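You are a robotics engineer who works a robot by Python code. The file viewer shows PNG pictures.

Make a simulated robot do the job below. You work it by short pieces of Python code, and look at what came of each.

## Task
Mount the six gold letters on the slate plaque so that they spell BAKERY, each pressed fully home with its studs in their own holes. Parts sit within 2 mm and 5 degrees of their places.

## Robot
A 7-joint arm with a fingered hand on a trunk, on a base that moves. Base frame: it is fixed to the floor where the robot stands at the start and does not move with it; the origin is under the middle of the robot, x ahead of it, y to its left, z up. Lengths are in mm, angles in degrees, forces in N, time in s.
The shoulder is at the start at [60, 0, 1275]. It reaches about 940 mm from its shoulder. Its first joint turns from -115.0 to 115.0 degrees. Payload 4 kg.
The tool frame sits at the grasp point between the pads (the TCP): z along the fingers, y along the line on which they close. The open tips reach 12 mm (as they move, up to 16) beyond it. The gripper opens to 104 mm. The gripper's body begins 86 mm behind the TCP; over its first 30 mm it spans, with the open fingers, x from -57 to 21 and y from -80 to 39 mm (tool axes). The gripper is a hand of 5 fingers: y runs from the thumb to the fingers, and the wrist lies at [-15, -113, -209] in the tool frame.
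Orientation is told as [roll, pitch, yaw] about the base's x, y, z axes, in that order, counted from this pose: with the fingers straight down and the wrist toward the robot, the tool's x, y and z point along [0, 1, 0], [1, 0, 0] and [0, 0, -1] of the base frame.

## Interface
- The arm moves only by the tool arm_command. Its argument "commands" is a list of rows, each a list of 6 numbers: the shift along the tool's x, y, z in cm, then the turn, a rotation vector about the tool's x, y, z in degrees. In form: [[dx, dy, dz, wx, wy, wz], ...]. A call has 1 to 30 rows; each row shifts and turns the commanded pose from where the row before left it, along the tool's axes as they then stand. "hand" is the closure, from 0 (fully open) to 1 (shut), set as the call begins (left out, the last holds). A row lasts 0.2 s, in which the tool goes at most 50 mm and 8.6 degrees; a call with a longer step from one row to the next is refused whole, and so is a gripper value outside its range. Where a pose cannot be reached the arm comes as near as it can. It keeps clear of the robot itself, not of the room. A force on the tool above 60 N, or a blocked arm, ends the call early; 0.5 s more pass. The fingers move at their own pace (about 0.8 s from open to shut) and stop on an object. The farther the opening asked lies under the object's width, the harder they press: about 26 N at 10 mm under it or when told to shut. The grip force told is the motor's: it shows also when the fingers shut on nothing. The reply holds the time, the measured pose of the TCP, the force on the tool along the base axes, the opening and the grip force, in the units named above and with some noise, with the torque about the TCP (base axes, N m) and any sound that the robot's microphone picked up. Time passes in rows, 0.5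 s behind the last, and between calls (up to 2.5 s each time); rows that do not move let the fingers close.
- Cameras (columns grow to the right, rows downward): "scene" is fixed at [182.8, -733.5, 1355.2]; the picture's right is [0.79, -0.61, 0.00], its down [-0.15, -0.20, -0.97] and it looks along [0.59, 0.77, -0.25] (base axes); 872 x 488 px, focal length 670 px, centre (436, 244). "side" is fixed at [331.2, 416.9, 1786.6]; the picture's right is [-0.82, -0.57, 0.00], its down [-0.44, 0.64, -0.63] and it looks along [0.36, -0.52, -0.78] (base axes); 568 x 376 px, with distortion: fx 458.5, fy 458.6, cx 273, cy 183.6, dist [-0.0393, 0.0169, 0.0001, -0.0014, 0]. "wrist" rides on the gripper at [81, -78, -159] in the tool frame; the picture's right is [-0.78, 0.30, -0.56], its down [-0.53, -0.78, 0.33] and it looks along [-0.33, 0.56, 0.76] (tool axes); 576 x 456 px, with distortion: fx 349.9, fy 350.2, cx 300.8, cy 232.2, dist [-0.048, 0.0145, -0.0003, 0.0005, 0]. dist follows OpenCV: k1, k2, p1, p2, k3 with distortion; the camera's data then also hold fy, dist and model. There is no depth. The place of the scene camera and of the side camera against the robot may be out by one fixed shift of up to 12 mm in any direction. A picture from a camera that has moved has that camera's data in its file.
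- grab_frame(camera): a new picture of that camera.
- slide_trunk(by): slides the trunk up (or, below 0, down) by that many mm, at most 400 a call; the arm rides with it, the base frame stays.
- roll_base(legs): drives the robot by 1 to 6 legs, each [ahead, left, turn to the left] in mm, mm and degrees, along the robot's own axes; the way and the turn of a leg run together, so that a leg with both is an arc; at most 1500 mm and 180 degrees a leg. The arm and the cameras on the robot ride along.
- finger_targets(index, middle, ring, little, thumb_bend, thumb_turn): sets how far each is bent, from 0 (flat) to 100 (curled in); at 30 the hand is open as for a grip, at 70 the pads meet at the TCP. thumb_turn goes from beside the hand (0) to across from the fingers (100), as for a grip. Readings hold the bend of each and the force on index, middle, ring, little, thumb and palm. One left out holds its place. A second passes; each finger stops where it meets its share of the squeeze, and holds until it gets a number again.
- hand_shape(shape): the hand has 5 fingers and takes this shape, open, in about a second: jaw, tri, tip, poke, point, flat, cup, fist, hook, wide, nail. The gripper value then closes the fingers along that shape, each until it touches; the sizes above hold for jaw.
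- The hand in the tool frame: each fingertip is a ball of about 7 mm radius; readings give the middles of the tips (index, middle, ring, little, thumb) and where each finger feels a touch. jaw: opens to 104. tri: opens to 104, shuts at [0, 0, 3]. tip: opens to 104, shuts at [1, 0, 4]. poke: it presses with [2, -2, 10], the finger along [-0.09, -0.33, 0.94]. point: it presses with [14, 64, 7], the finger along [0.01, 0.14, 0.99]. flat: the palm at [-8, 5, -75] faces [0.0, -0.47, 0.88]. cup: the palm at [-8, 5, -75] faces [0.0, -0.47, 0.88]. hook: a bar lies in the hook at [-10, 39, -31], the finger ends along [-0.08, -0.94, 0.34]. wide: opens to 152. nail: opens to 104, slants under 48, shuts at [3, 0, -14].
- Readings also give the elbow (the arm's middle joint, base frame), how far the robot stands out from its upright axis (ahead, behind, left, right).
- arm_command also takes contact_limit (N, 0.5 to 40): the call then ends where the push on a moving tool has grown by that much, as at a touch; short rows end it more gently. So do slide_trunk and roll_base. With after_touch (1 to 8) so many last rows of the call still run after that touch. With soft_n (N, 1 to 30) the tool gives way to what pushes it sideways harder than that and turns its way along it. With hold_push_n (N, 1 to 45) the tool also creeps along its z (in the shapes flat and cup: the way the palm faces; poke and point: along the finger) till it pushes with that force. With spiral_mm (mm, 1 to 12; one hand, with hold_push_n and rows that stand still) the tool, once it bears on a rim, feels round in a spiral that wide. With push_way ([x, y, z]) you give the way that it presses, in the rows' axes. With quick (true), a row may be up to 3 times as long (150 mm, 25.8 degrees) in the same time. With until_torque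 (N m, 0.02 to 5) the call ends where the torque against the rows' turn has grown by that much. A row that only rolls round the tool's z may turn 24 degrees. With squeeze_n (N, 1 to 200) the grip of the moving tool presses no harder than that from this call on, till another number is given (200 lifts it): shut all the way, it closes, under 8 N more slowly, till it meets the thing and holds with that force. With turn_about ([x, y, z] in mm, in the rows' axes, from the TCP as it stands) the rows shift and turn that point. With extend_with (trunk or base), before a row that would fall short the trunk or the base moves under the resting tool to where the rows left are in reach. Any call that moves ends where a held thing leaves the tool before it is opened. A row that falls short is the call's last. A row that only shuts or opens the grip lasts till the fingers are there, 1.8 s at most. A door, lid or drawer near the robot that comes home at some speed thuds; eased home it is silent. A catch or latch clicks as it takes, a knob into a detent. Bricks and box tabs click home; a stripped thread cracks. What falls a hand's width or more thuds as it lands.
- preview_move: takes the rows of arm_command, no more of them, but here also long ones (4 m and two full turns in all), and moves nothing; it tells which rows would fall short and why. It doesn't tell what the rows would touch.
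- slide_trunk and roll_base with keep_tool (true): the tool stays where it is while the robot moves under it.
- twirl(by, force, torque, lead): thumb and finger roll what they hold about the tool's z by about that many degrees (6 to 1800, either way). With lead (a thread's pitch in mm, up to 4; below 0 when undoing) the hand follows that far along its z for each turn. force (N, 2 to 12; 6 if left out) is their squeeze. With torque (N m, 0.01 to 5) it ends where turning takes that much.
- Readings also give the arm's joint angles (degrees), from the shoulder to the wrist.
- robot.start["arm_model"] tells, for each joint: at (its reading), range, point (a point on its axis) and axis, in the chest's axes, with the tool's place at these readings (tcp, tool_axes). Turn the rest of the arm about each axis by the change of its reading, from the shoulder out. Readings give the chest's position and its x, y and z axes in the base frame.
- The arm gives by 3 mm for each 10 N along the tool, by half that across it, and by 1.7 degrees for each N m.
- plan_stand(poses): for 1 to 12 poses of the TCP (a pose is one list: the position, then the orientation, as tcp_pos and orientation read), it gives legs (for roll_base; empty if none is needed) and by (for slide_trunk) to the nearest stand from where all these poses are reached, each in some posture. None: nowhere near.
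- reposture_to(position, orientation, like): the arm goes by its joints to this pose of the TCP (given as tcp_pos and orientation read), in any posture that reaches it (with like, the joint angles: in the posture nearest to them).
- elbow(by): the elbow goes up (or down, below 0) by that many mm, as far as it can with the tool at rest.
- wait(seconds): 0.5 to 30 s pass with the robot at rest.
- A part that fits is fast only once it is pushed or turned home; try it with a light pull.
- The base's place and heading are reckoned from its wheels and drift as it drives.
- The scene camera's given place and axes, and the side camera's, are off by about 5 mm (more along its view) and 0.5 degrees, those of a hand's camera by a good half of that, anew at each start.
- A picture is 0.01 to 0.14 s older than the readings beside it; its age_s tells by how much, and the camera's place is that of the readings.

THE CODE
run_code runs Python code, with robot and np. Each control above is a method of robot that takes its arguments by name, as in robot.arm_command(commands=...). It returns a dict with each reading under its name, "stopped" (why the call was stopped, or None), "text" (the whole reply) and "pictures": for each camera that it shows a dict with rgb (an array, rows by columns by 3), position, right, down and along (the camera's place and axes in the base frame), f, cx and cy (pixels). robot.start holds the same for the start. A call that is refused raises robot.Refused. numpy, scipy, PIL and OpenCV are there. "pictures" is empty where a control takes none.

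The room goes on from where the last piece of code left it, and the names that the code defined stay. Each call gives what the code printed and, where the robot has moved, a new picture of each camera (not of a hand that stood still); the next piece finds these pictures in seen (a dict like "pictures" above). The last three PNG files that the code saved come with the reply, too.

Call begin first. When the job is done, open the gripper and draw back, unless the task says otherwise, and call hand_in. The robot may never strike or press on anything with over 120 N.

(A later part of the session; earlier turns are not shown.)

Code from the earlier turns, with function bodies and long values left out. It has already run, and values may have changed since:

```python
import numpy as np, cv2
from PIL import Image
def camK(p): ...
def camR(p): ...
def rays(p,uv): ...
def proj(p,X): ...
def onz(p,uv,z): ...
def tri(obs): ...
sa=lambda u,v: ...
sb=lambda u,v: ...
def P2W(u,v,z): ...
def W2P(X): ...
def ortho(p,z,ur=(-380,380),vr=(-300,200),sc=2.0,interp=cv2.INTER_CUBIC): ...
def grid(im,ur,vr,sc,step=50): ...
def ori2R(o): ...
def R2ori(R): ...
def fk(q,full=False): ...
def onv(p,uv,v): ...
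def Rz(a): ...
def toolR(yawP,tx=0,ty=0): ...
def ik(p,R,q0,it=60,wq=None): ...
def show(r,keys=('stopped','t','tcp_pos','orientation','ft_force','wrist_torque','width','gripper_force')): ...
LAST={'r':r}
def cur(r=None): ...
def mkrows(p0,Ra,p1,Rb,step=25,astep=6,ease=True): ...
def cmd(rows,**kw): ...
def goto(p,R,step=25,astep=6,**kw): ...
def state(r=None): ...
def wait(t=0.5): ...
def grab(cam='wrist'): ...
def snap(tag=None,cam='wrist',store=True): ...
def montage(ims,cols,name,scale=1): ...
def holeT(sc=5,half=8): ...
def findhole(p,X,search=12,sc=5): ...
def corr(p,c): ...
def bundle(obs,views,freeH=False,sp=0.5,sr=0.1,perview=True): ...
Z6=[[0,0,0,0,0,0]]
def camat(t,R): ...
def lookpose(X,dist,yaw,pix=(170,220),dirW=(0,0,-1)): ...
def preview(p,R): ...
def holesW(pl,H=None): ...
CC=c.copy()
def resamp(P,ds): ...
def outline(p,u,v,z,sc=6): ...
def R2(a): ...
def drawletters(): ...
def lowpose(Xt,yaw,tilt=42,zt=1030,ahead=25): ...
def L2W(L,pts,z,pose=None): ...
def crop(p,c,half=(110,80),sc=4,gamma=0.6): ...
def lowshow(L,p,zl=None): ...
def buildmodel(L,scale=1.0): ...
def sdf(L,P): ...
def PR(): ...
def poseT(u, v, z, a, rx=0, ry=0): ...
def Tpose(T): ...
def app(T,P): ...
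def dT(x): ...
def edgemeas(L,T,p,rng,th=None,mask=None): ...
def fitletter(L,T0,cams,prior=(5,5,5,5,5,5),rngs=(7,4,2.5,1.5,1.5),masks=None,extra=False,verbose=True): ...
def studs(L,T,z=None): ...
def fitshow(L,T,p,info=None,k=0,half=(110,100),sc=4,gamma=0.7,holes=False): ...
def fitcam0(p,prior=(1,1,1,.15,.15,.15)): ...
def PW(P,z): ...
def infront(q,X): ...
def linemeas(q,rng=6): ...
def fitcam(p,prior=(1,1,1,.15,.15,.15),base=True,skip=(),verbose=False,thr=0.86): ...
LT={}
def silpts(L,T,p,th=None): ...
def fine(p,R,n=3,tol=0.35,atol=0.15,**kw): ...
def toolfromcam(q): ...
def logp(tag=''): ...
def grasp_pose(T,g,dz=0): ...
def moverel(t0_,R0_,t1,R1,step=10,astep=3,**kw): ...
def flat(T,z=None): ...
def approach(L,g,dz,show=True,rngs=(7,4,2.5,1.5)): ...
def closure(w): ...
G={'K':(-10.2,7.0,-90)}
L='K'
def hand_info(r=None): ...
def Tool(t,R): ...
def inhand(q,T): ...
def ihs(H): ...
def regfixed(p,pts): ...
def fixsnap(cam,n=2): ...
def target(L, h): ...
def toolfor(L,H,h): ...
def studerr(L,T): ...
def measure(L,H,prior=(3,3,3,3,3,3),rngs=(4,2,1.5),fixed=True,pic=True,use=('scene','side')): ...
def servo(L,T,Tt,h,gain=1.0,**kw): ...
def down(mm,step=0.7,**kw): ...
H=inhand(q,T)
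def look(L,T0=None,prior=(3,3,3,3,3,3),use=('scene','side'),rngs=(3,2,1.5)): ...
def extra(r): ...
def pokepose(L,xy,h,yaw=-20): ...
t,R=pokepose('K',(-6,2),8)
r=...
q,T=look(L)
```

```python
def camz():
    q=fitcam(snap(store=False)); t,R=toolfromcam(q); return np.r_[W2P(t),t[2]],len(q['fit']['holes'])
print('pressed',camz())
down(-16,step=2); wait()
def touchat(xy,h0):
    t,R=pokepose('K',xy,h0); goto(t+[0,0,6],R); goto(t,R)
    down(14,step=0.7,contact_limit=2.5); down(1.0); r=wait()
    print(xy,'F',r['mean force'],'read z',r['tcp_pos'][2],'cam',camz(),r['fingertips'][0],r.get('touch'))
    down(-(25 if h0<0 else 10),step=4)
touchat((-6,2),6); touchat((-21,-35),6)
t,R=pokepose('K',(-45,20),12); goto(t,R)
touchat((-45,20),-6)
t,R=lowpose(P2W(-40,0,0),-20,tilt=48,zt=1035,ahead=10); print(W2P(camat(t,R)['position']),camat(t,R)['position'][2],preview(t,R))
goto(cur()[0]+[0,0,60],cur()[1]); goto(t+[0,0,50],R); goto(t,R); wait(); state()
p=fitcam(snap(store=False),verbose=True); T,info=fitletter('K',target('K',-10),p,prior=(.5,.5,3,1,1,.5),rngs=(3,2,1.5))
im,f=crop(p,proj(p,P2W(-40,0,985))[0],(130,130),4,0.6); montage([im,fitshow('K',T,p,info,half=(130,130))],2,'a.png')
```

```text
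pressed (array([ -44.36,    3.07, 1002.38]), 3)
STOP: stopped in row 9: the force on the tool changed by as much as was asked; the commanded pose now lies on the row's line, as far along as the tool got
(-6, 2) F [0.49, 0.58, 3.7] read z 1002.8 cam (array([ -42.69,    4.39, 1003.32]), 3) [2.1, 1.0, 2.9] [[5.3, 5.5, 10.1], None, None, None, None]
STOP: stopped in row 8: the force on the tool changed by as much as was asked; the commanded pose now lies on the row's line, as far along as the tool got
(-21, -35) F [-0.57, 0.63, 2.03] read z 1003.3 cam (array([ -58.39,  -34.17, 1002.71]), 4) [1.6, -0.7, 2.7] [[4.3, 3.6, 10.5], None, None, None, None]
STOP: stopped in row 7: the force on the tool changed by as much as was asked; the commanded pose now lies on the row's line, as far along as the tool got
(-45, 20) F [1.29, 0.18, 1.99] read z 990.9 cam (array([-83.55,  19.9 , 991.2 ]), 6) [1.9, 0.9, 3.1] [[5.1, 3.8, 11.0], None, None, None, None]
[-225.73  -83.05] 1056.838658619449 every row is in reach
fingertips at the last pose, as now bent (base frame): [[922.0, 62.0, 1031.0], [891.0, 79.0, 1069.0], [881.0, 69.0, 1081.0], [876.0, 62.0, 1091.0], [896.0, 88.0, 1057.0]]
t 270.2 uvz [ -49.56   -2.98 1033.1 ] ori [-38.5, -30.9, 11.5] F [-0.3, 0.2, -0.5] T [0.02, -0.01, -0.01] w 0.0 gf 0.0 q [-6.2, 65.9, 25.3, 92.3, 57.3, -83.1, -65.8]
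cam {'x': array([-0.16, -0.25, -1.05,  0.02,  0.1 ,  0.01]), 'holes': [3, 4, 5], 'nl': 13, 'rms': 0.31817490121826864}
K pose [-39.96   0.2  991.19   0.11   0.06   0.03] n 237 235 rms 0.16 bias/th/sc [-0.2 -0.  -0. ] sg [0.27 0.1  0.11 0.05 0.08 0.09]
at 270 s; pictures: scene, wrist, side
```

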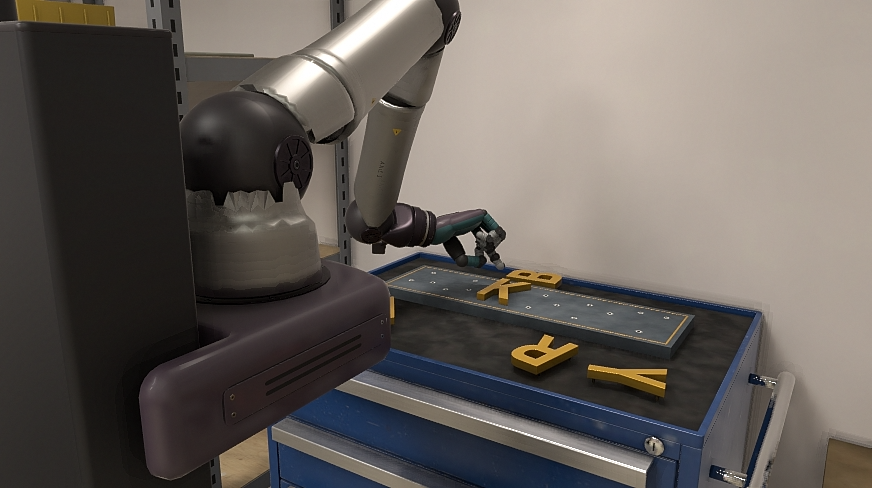

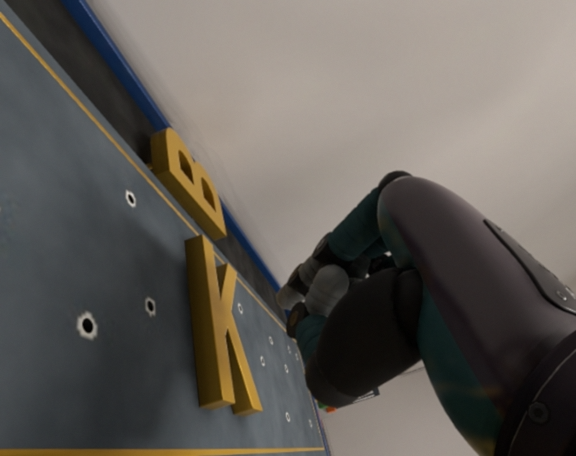

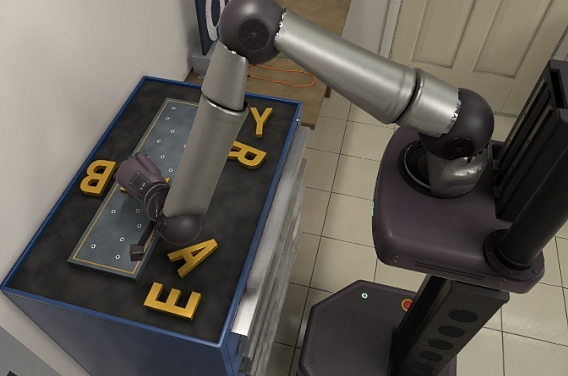

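View /workdir/runs/start0/a.png

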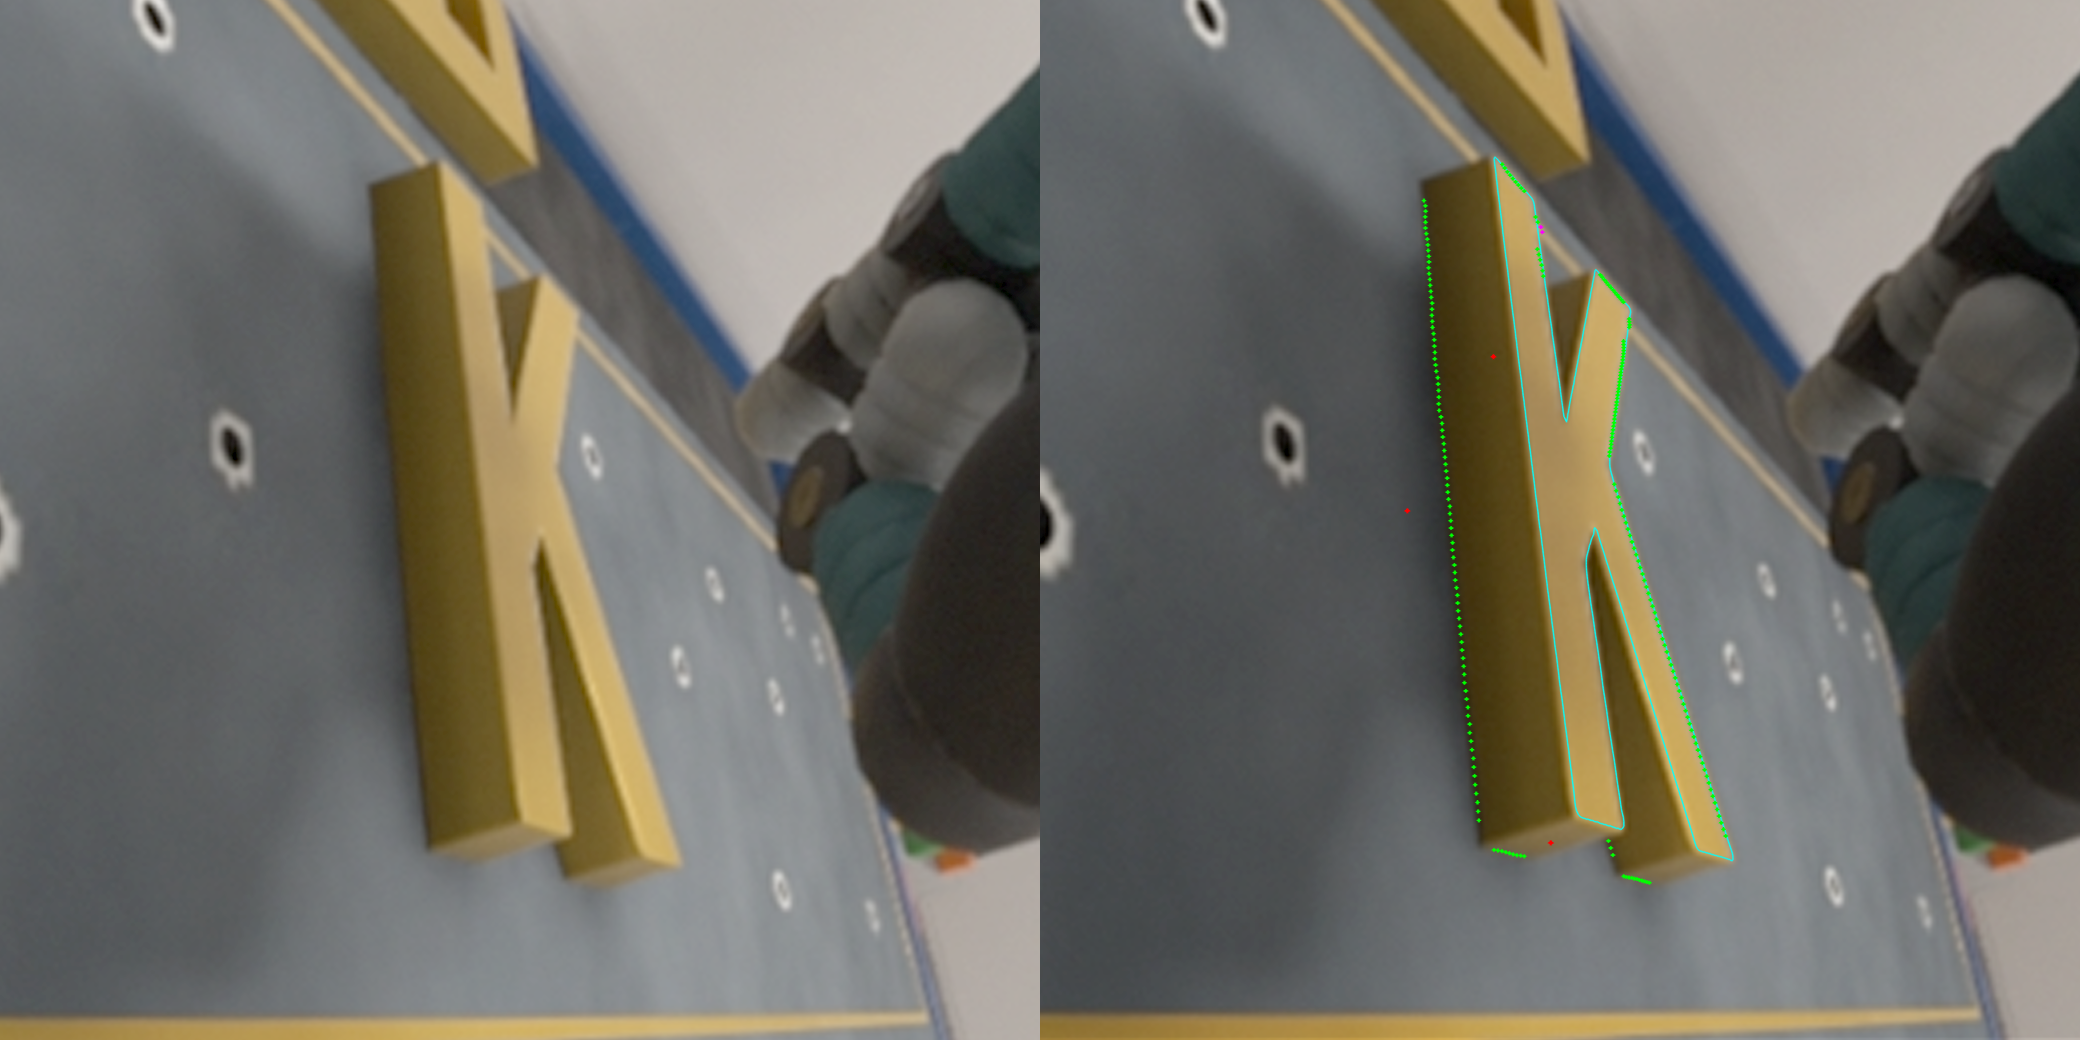

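```python
t,R=cur(); goto(t+[0,0,70],R); goto(P2W(-120,-100,1090),toolR(10))
r=robot.hand_shape(shape='tri'); LAST['r']=r
G['E']=(-2.0,0.7,90,58)
def hover(L):
    t,R=grasp_pose(LT[L],G[L],35); print(preview(t,R).split('\n')[0])
    goto(t+[0,0,40],R,hand=closure(G[L][3])); goto(t,R); wait(); state(); print('elbow',W2P(LAST['r']['elbow']),LAST['r']['elbow'][2])
    q,T,info,mv=approach(L,G[L],14); moverel(*mv); wait()
    q,T,info,mv=approach(L,G[L],0.5); state(); hand_info()
    Image.fromarray(fitshow(L,T,q,info,half=(130,130))).save('a.png')
    return T,mv
L='E'; T,mv=hover(L)
```

```text
every row is in reach
t 282.4 uvz [-281.13 -162.25 1017.  ] ori [-0.1, -0.2, 109.2] F [-0.8, -0.3, 0.4] T [-0.01, 0.03, 0.01] w 57.6 gf 0.0 q [-11.6, 48.9, 12.4, 95.6, 51.4, 33.4, -113.5]
elbow [ -52.83 -333.28] 1507.5
E pose [-277.83 -163.09  981.01   -1.07   -0.1    -0.04] n 239 234 rms 0.13 bias/th/sc [ 0.35 -0.   -0.  ] sg [0.09 0.08 0.21 0.13 0.17 0.07]
shift [-0.82 -1.89 23.58] [ 0.24 -0.04  0.12]
E pose [-276.64 -162.92  981.03   -1.13    0.     -0.01] n 266 266 rms 0.13 bias/th/sc [ 0.35 -0.   -0.  ] sg [0.08 0.05 0.14 0.11 0.14 0.06]
shift [ 0.11  0.85 12.41] [-0.36  0.21  0.12]
t 284.3 uvz [-277.43 -161.16  993.8 ] ori [-0.2, 0.3, 109.3] F [-0.8, -0.1, 0.1] T [0.0, 0.0, 0.01] w 57.6 gf 0.0 q [-11.5, 52.1, 12.2, 95.0, 53.2, 31.6, -116.9]
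{'width': 57.6, 'gripper_force': 0.0, 'finger forces': [0.0, 0.1, 0.1, 0.0, 0.0, 0.0], 'fingertips': [[8.5, 36.2, 4.3], [-8.3, 36.2, 3.6], [-25.0, -7.0, -54.3], [-36.4, -7.6, -62.3], [-0.3, -36.9, 3.3]]}
at 284 s; pictures: scene, wrist, side, a.png
```

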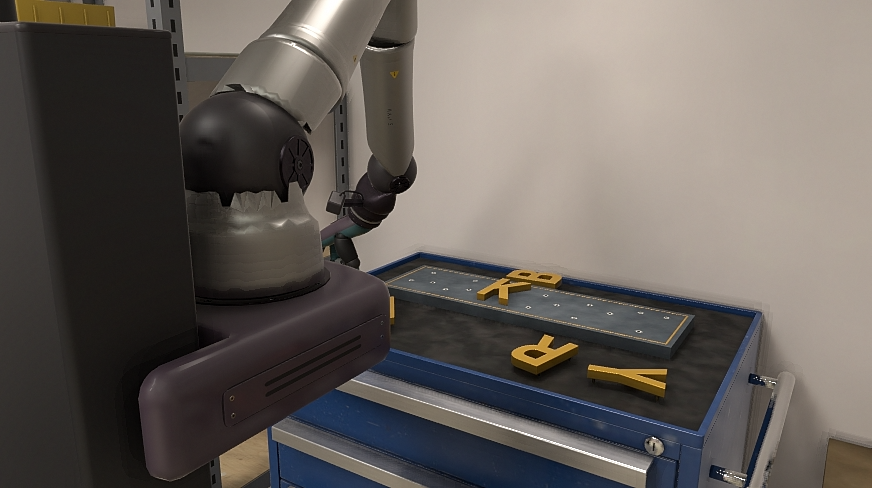

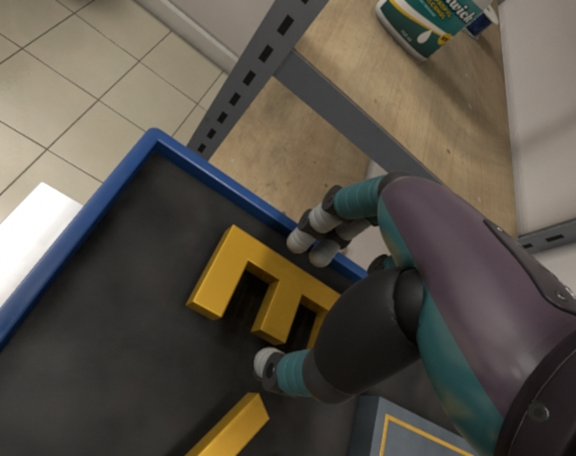

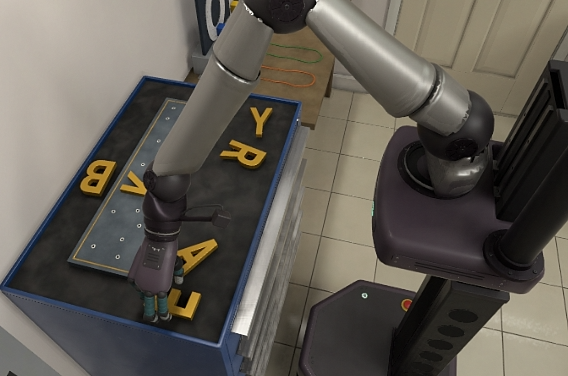

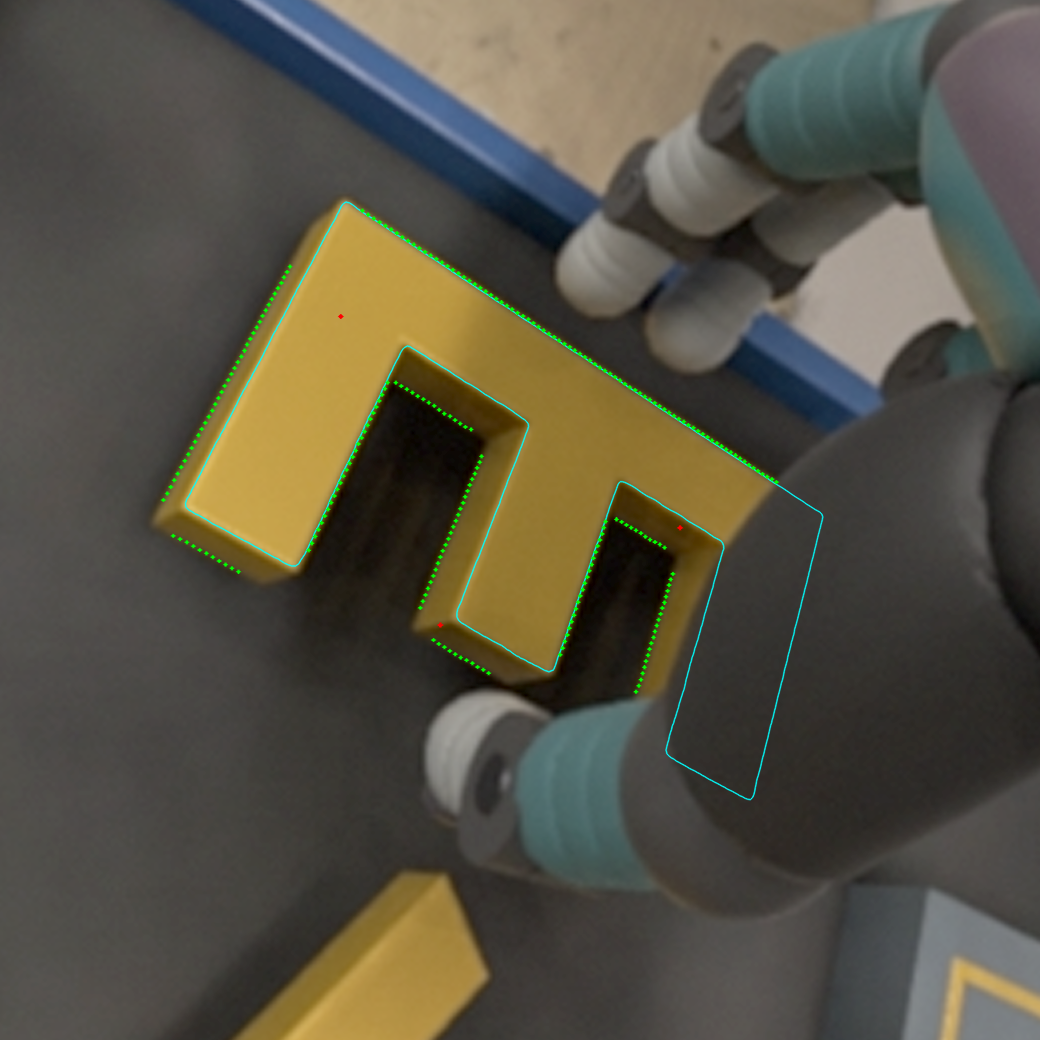

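```python
def grip(L,mv,sq=15):
    r=moverel(*mv,step=3,contact_limit=4); wait()
    if r['stopped']: state(); hand_info(); return None
    q,T,info,mv=approach(L,G[L],0.5); state()
    cmd(Z6*2,hand=1,squeeze_n=6); wait(1.0); hand_info()
    q=corr(snap(store=False),CC); T1,info=fitletter(L,T,q,prior=(4,4,2,3,3,6),rngs=(9,6,4,2.5,1.5))
    cmd(Z6*3,hand=1,squeeze_n=sq); wait(0.5); hand_info()
    q=corr(snap(store=False),CC); T1,info=fitletter(L,T1,q,prior=(4,4,4,4,4,4)); H=inhand(q,T1); print('inhand',ihs(H))
    Image.fromarray(fitshow(L,T1,q,info,half=(130,130))).save('a.png')
    return H
def lift(L,H,h=52):
    cmd([[0,0,-0.4,0,0,0]]*3+[[0,0,-0.8,0,0,0]]*int((h-12)/8)); wait(); state(); hand_info()
    q=corr(snap(store=False),CC); T1,info=fitletter(L,Tool(*toolfromcam(q))@H,q,prior=(4,4,4,4,4,4)); H=inhand(q,T1); print('inhand',ihs(H))
    Image.fromarray(fitshow(L,T1,q,info,half=(130,130))).save('a.png')
    return H
H=grip(L,mv)
if H is not None and LAST['r']['gripper_force']>10 and abs(ihs(H)[4:]).max()<4: H=lift(L,H,68)
```

```text
E pose [-277.77 -163.48  980.32   -1.01   -0.1     0.04] n 231 229 rms 0.14 bias/th/sc [ 0.39  0.   -0.  ] sg [0.09 0.05 0.14 0.11 0.14 0.06]
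shift [-0.56 -0.31  0.18] [ 0.08 -0.09 -0.41]
t 286.8 uvz [-279.37 -161.51  979.2 ] ori [0.1, -0.1, 108.6] F [-0.3, -0.1, 0.2] T [0.01, -0.01, -0.02] w 57.6 gf 0.1 q [-10.8, 54.0, 13.3, 94.6, 54.0, 30.4, -118.3]
{'width': 41.8, 'gripper_force': 5.4, 'finger forces': [3.1, 2.7, 0.1, 0.1, 5.7, 0.1], 'fingertips': [[9.6, 26.6, 4.4], [-9.3, 27.6, 3.8], [-25.1, -5.1, -65.8], [-37.0, -5.7, -71.5], [-0.6, -28.9, 3.6]], 'touch': [[8.9, 22.1, 3.7], [-8.4, 21.9, 4.0], None, None, [-0.1, -23.4, 2.5]]}
E pose [-276.32 -163.55  980.33   -0.56   -0.72    0.75] n 229 217 rms 0.17 bias/th/sc [ 0.34  0.   -0.  ] sg [0.1  0.06 0.15 0.14 0.2  0.07]
{'width': 39.7, 'gripper_force': 15.6, 'finger forces': [7.5, 7.1, 0.1, 0.0, 14.3, 0.0], 'fingertips': [[9.6, 26.6, 4.4], [-9.8, 27.5, 3.5], [-25.3, -3.3, -64.2], [-37.0, -5.7, -71.5], [0.2, -27.7, 2.1]], 'touch': [[9.1, 22.0, 3.7], [-8.3, 22.3, 4.0], None, None, [0.5, -23.2, 3.2]]}
E pose [-276.56 -163.8   980.29   -0.96   -0.42    0.61] n 229 217 rms 0.18 bias/th/sc [ 0.32  0.   -0.  ] sg [0.09 0.06 0.15 0.15 0.21 0.07]
inhand [ 0.43 -3.53 -1.09 90.46 -0.35 -0.53]
t 294.1 uvz [-278.98 -161.34 1046.8 ] ori [0.1, -0.1, 108.6] F [-0.3, 0.6, 0.0] T [-0.01, -0.01, 0.0] w 39.7 gf 14.7 q [-13.3, 44.6, 9.9, 96.2, 50.8, 36.4, -110.2]
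{'width': 39.7, 'gripper_force': 14.7, 'finger forces': [7.4, 7.0, 0.0, 0.0, 14.4, 0.0], 'fingertips': [[9.6, 26.6, 4.4], [-9.8, 27.5, 3.5], [-25.3, -3.3, -64.2], [-37.0, -5.7, -71.5], [1.1, -28.2, 3.2]], 'touch': [[9.3, 21.7, 4.1], [-9.1, 22.3, 3.9], None, None, [0.9, -23.1, 3.3]]}
E pose [-276.51 -161.69 1047.74   -0.88   -1.46    0.93] n 199 188 rms 0.15 bias/th/sc [-0.01 -0.    0.  ] sg [0.1  0.06 0.17 0.16 0.21 0.08]
inhand [ 0.69 -4.04 -1.54 90.6  -1.34 -0.83]
at 294 s; pictures: scene, wrist, side, a.png
```

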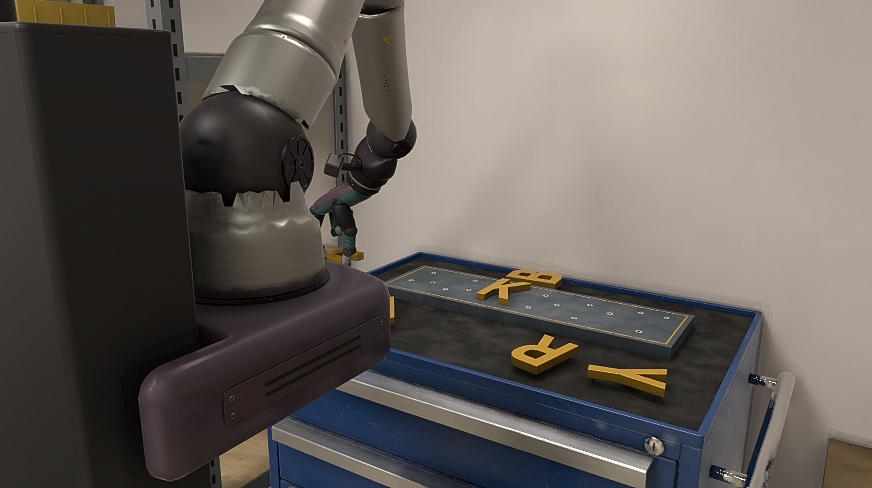

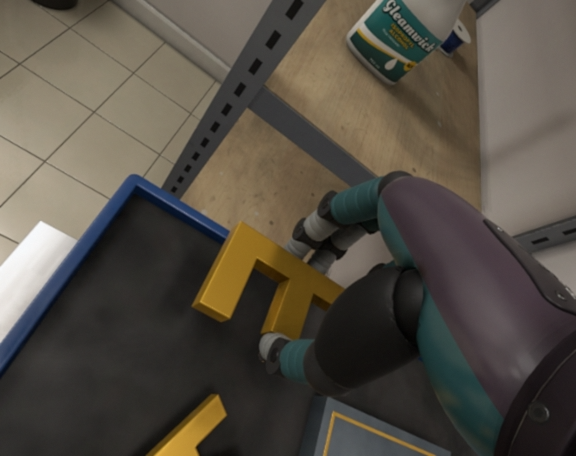

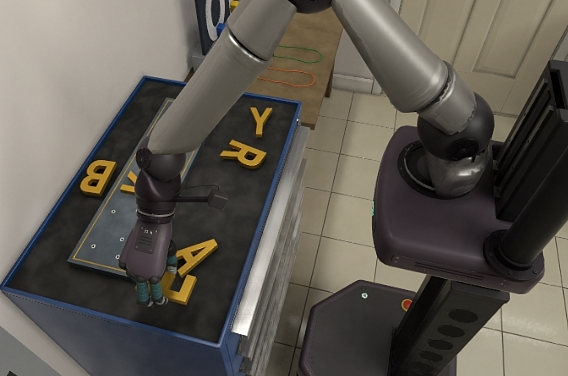

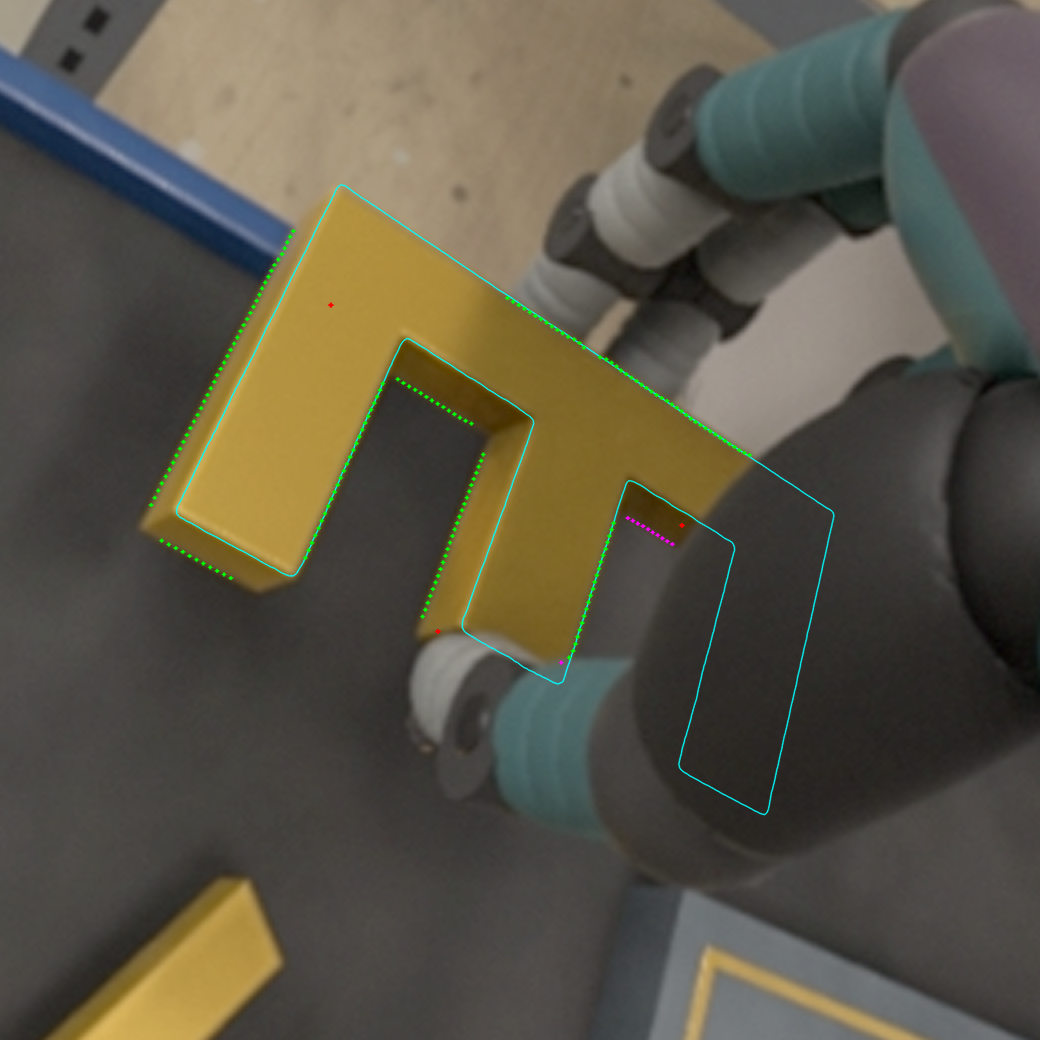

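```python
def carry(L,H):
    t,R=toolfor(L,H,20); pv=preview(t,R).split('\n')[0]; print(pv)
    if 'every row' not in pv: return None
    goto(np.r_[t[:2],max(cur()[0][2],t[2]+12)],R,step=15,astep=4); goto(t,R); wait(); state(); hand_info(); print('elbow',W2P(LAST['r']['elbow']),LAST['r']['elbow'][2])
    return measure(L,H)
def align(L,q,T,Tt,use=('scene','side'),n=5):
    H=inhand(q,T)
    servo(L,T,Tt,5); q,T,Tt=measure(L,H,use=use); H=inhand(q,T)
    for i in range(n):
        e=studerr(L,T)
        if np.abs(e[:,:2]).max()<0.45 and e[:,2].mean()<4: break
        servo(L,T,Tt,2.2,gain=0.55); q,T,Tt=measure(L,H,use=use); H=inhand(q,T)
    return q,T,Tt
q,T,Tt=carry(L,H)
q,T,Tt=align(L,q,T,Tt); H=inhand(q,T)
```

```text
every row is in reach
t 301.7 uvz [  36.39   -0.27 1020.1 ] ori [-1.5, 0.9, 109.8] F [0.2, 1.0, -1.7] T [-0.05, -0.02, -0.02] w 38.9 gf 15.4 q [13.3, 65.5, -0.8, 57.4, 38.7, 70.2, -121.8]
{'width': 38.9, 'gripper_force': 15.4, 'finger forces': [8.1, 6.9, 0.0, 0.1, 14.9, 0.0], 'fingertips': [[8.5, 26.6, 3.3], [-9.8, 27.5, 3.5], [-25.3, -3.3, -64.2], [-37.0, -5.7, -71.5], [0.0, -28.1, 3.2]], 'touch': [[7.5, 21.1, 4.2], [-8.9, 21.7, 3.1], None, None, [0.3, -22.4, 2.8]]}
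elbow [  74.97 -279.28] 1420.5
wrist [  38.39   -0.3  1020.52   -0.35    2.27    0.9 ] n 229 228 holes 8 77 err [-1.73  0.66 21.23 -2.18  0.71 18.47 -1.96  0.48 19.3 ]
joint [  37.41    0.04 1019.52   -0.55    2.45   -0.93] [230, 157, 99] 422 err [-1.91  1.15 19.73 -2.56  1.22 16.73 -2.24  0.83 18.78]
  inhand [-0.11 -2.95  0.16 89.87  0.9  -0.05] F [0.2, 1.0, -1.7]
wrist [  39.48    0.84 1007.25    0.44    0.13    1.32] n 227 224 holes 6 76 err [-1.29  0.74  6.8  -0.75  0.74  6.63 -1.03  1.01  5.91]
joint [  38.63    0.96 1006.64    0.39    0.3    -0.52] [226, 108, 97] 397 err [-1.41  0.94  5.63 -0.92  0.94  5.27 -1.17  1.18  5.78]
  inhand [-0.17 -2.92 -0.38 90.33  1.36  0.76] F [-0.3, -0.3, -1.4]
wrist [  40.3     0.41 1005.29    0.44    0.06    1.46] n 224 222 holes 7 77 err [-0.52  0.28  4.85  0.02  0.28  4.77 -0.27  0.55  3.92]
joint [  39.56    0.48 1004.85    0.44    0.15   -0.33] [226, 120, 98] 401 err [-0.58  0.39  3.82 -0.04  0.39  3.65 -0.31  0.66  3.94]
  inhand [-0.14 -3.02 -0.57 90.42  1.29  0.7 ] F [0.3, 0.3, -0.9]
wrist [  40.66    0.82 1003.87   -0.18    0.36    1.21] n 219 216 holes 7 76 err [0.31 1.02 3.51 0.09 1.02 3.08 0.19 0.91 2.55]
joint [  40.05    0.78 1003.69   -0.09    0.22   -0.54] [223, 123, 96] 405 err [0.31 0.89 2.64 0.2  0.89 2.37 0.25 0.84 2.83]
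  inhand [-0.12 -2.99 -0.61 90.36  1.41  0.89] F [-0.7, -0.3, -0.5]
wrist [  40.89   -0.12 1002.94   -0.14   -0.12    2.45] n 221 216 holes 7 73 err [ 0.05 -0.11  2.74 -0.11 -0.11  2.89 -0.06 -0.2   1.32]
joint [  40.31   -0.17 1002.89   -0.11   -0.16    0.35] [224, 123, 99] 412 err [ 0.24 -0.19  1.91  0.11 -0.19  2.11  0.17 -0.26  1.8 ]
  inhand [-0.15 -3.21 -0.77 90.38  1.34  0.41] F [0.2, 0.0, -0.9]
at 305 s; pictures: scene, wrist, side, a.png
```

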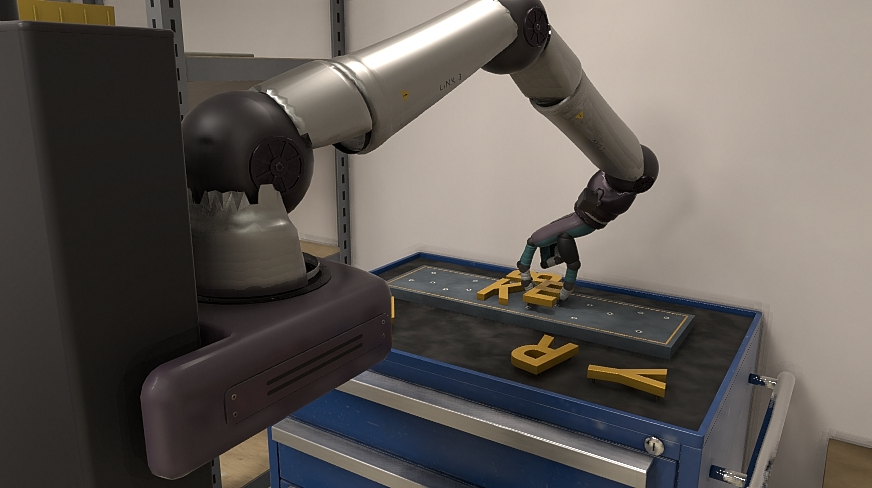

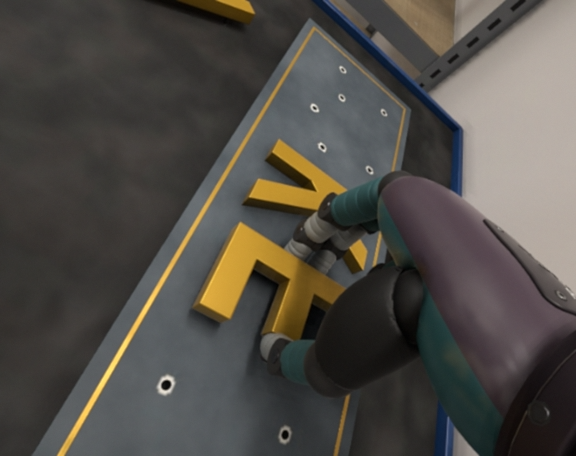

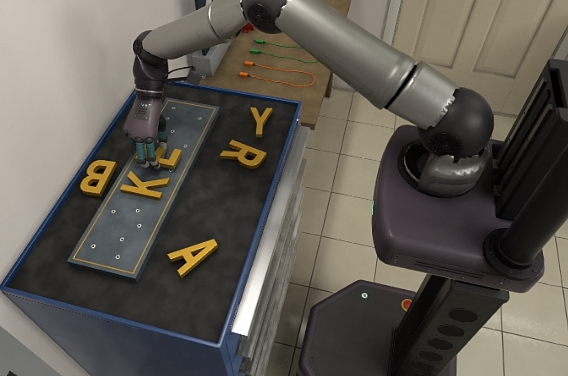

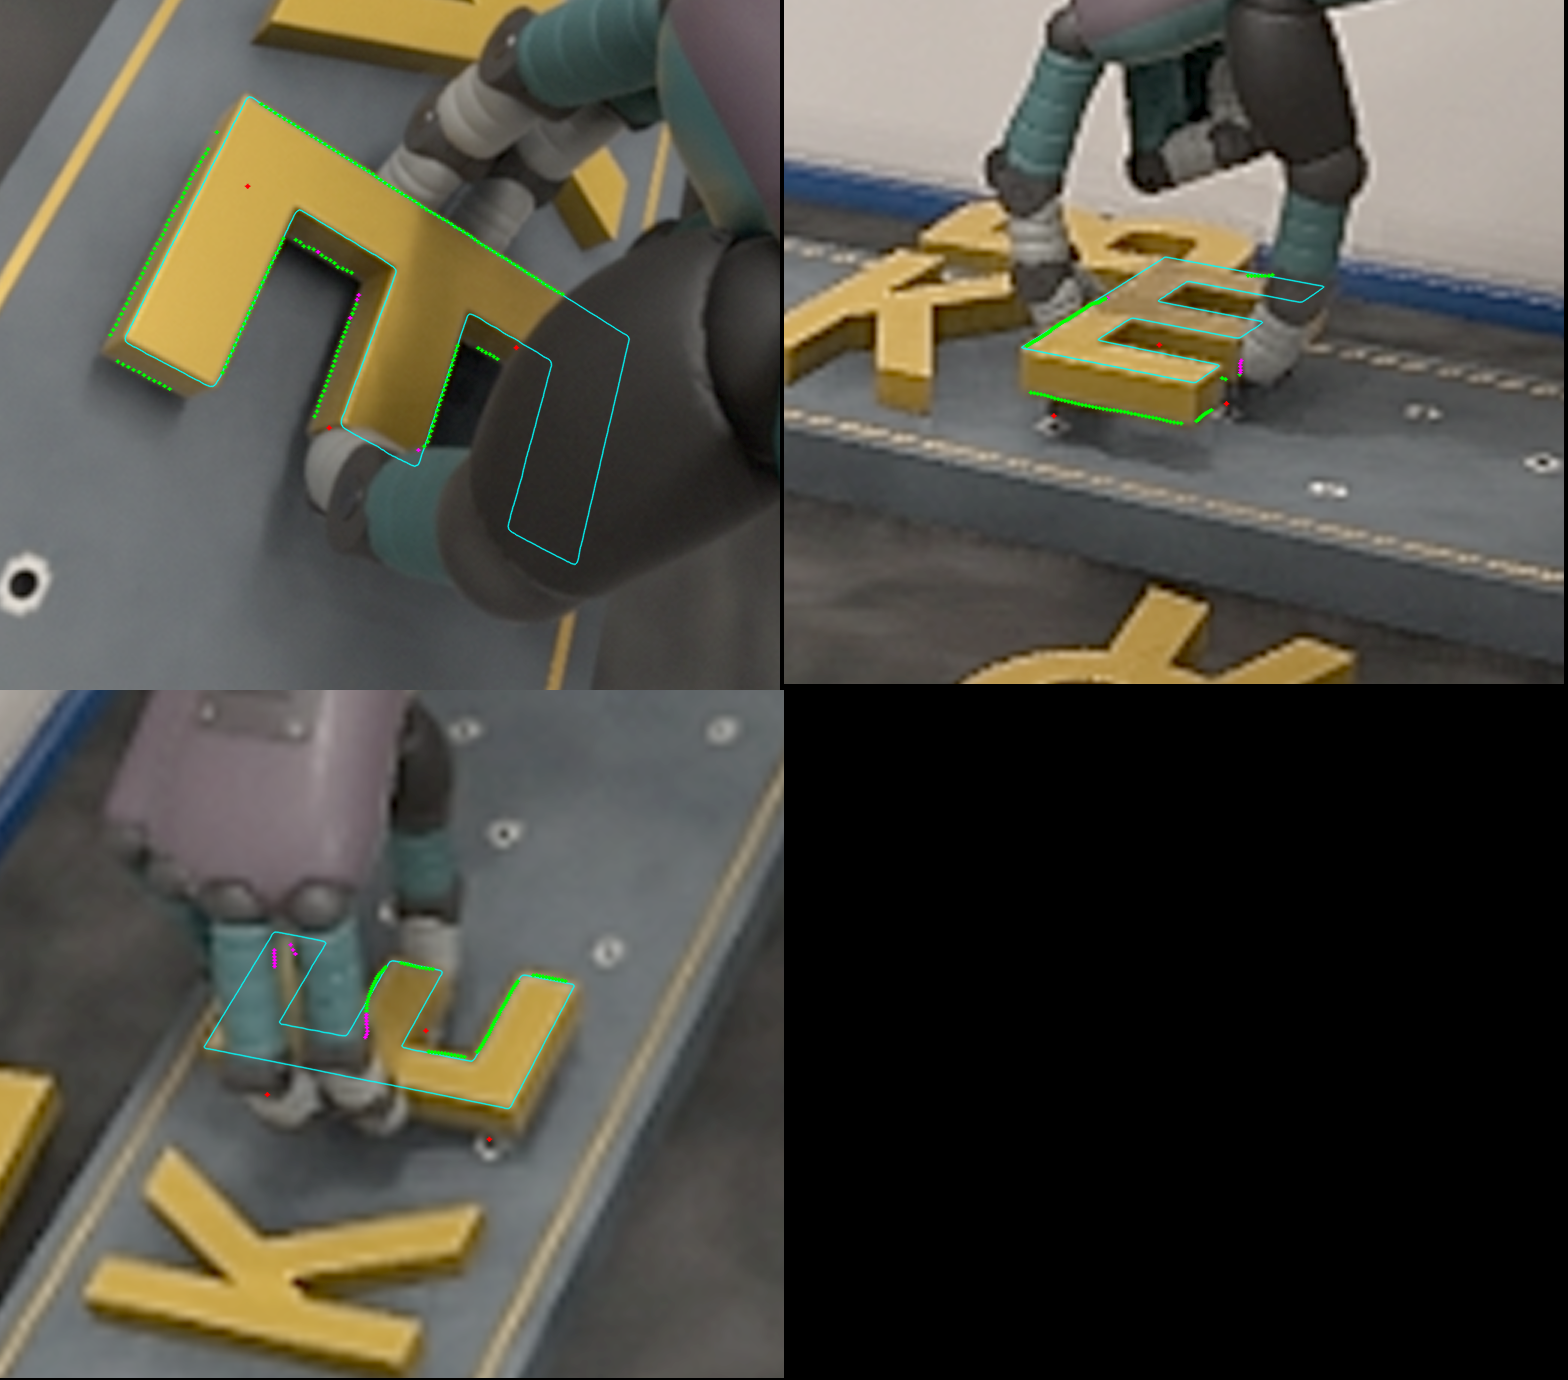

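```python
def insert(L,H,T,depth=7.0,use=('scene','side')):
    d=studerr(L,T)[:,2].mean()+depth
    r=down(d,contact_limit=3); r2=wait(); print('force',r2.get('mean force'),extra(r)); state(); hand_info()
    return measure(L,H,use=use)
q,T,Tt=insert(L,H,T); H=inhand(q,T)
```

```text
force [0.0, -0.15, -0.76] []
t 308.4 uvz [ 37.47  -1.09 993.9 ] ori [1.6, -0.8, 109.8] F [0.0, 0.0, -0.4] T [0.01, 0.02, 0.02] w 38.5 gf 14.9 q [14.0, 70.8, -0.3, 52.0, 38.4, 73.3, -120.1]
{'width': 38.5, 'gripper_force': 14.9, 'finger forces': [8.0, 7.0, 0.0, 0.0, 14.9, 0.0], 'fingertips': [[7.6, 27.0, 5.3], [-9.3, 26.3, 2.8], [-25.3, -3.3, -64.2], [-37.0, -5.7, -71.5], [0.0, -28.1, 3.2]], 'touch': [[8.6, 22.0, 4.4], [-9.1, 21.9, 2.8], None, None, [-0.3, -23.2, 3.3]]}
wrist [ 39.77   0.02 993.8   -0.26   0.34   2.81] n 204 197 holes 7 71 err [-1.12  0.23 -5.99 -1.45  0.24 -6.39 -1.33  0.08 -7.91]
joint [ 38.92  -0.04 993.64  -0.39   0.25  -0.13] [208, 145, 104] 395 err [-0.8   0.2  -7.25 -1.27  0.2  -7.56 -1.03 -0.04 -7.33]
  inhand [-0.37 -2.8  -0.33 90.08  1.78  0.89] F [0.0, 0.0, -0.4]
at 308 s; pictures: scene, wrist, side, a.png
```

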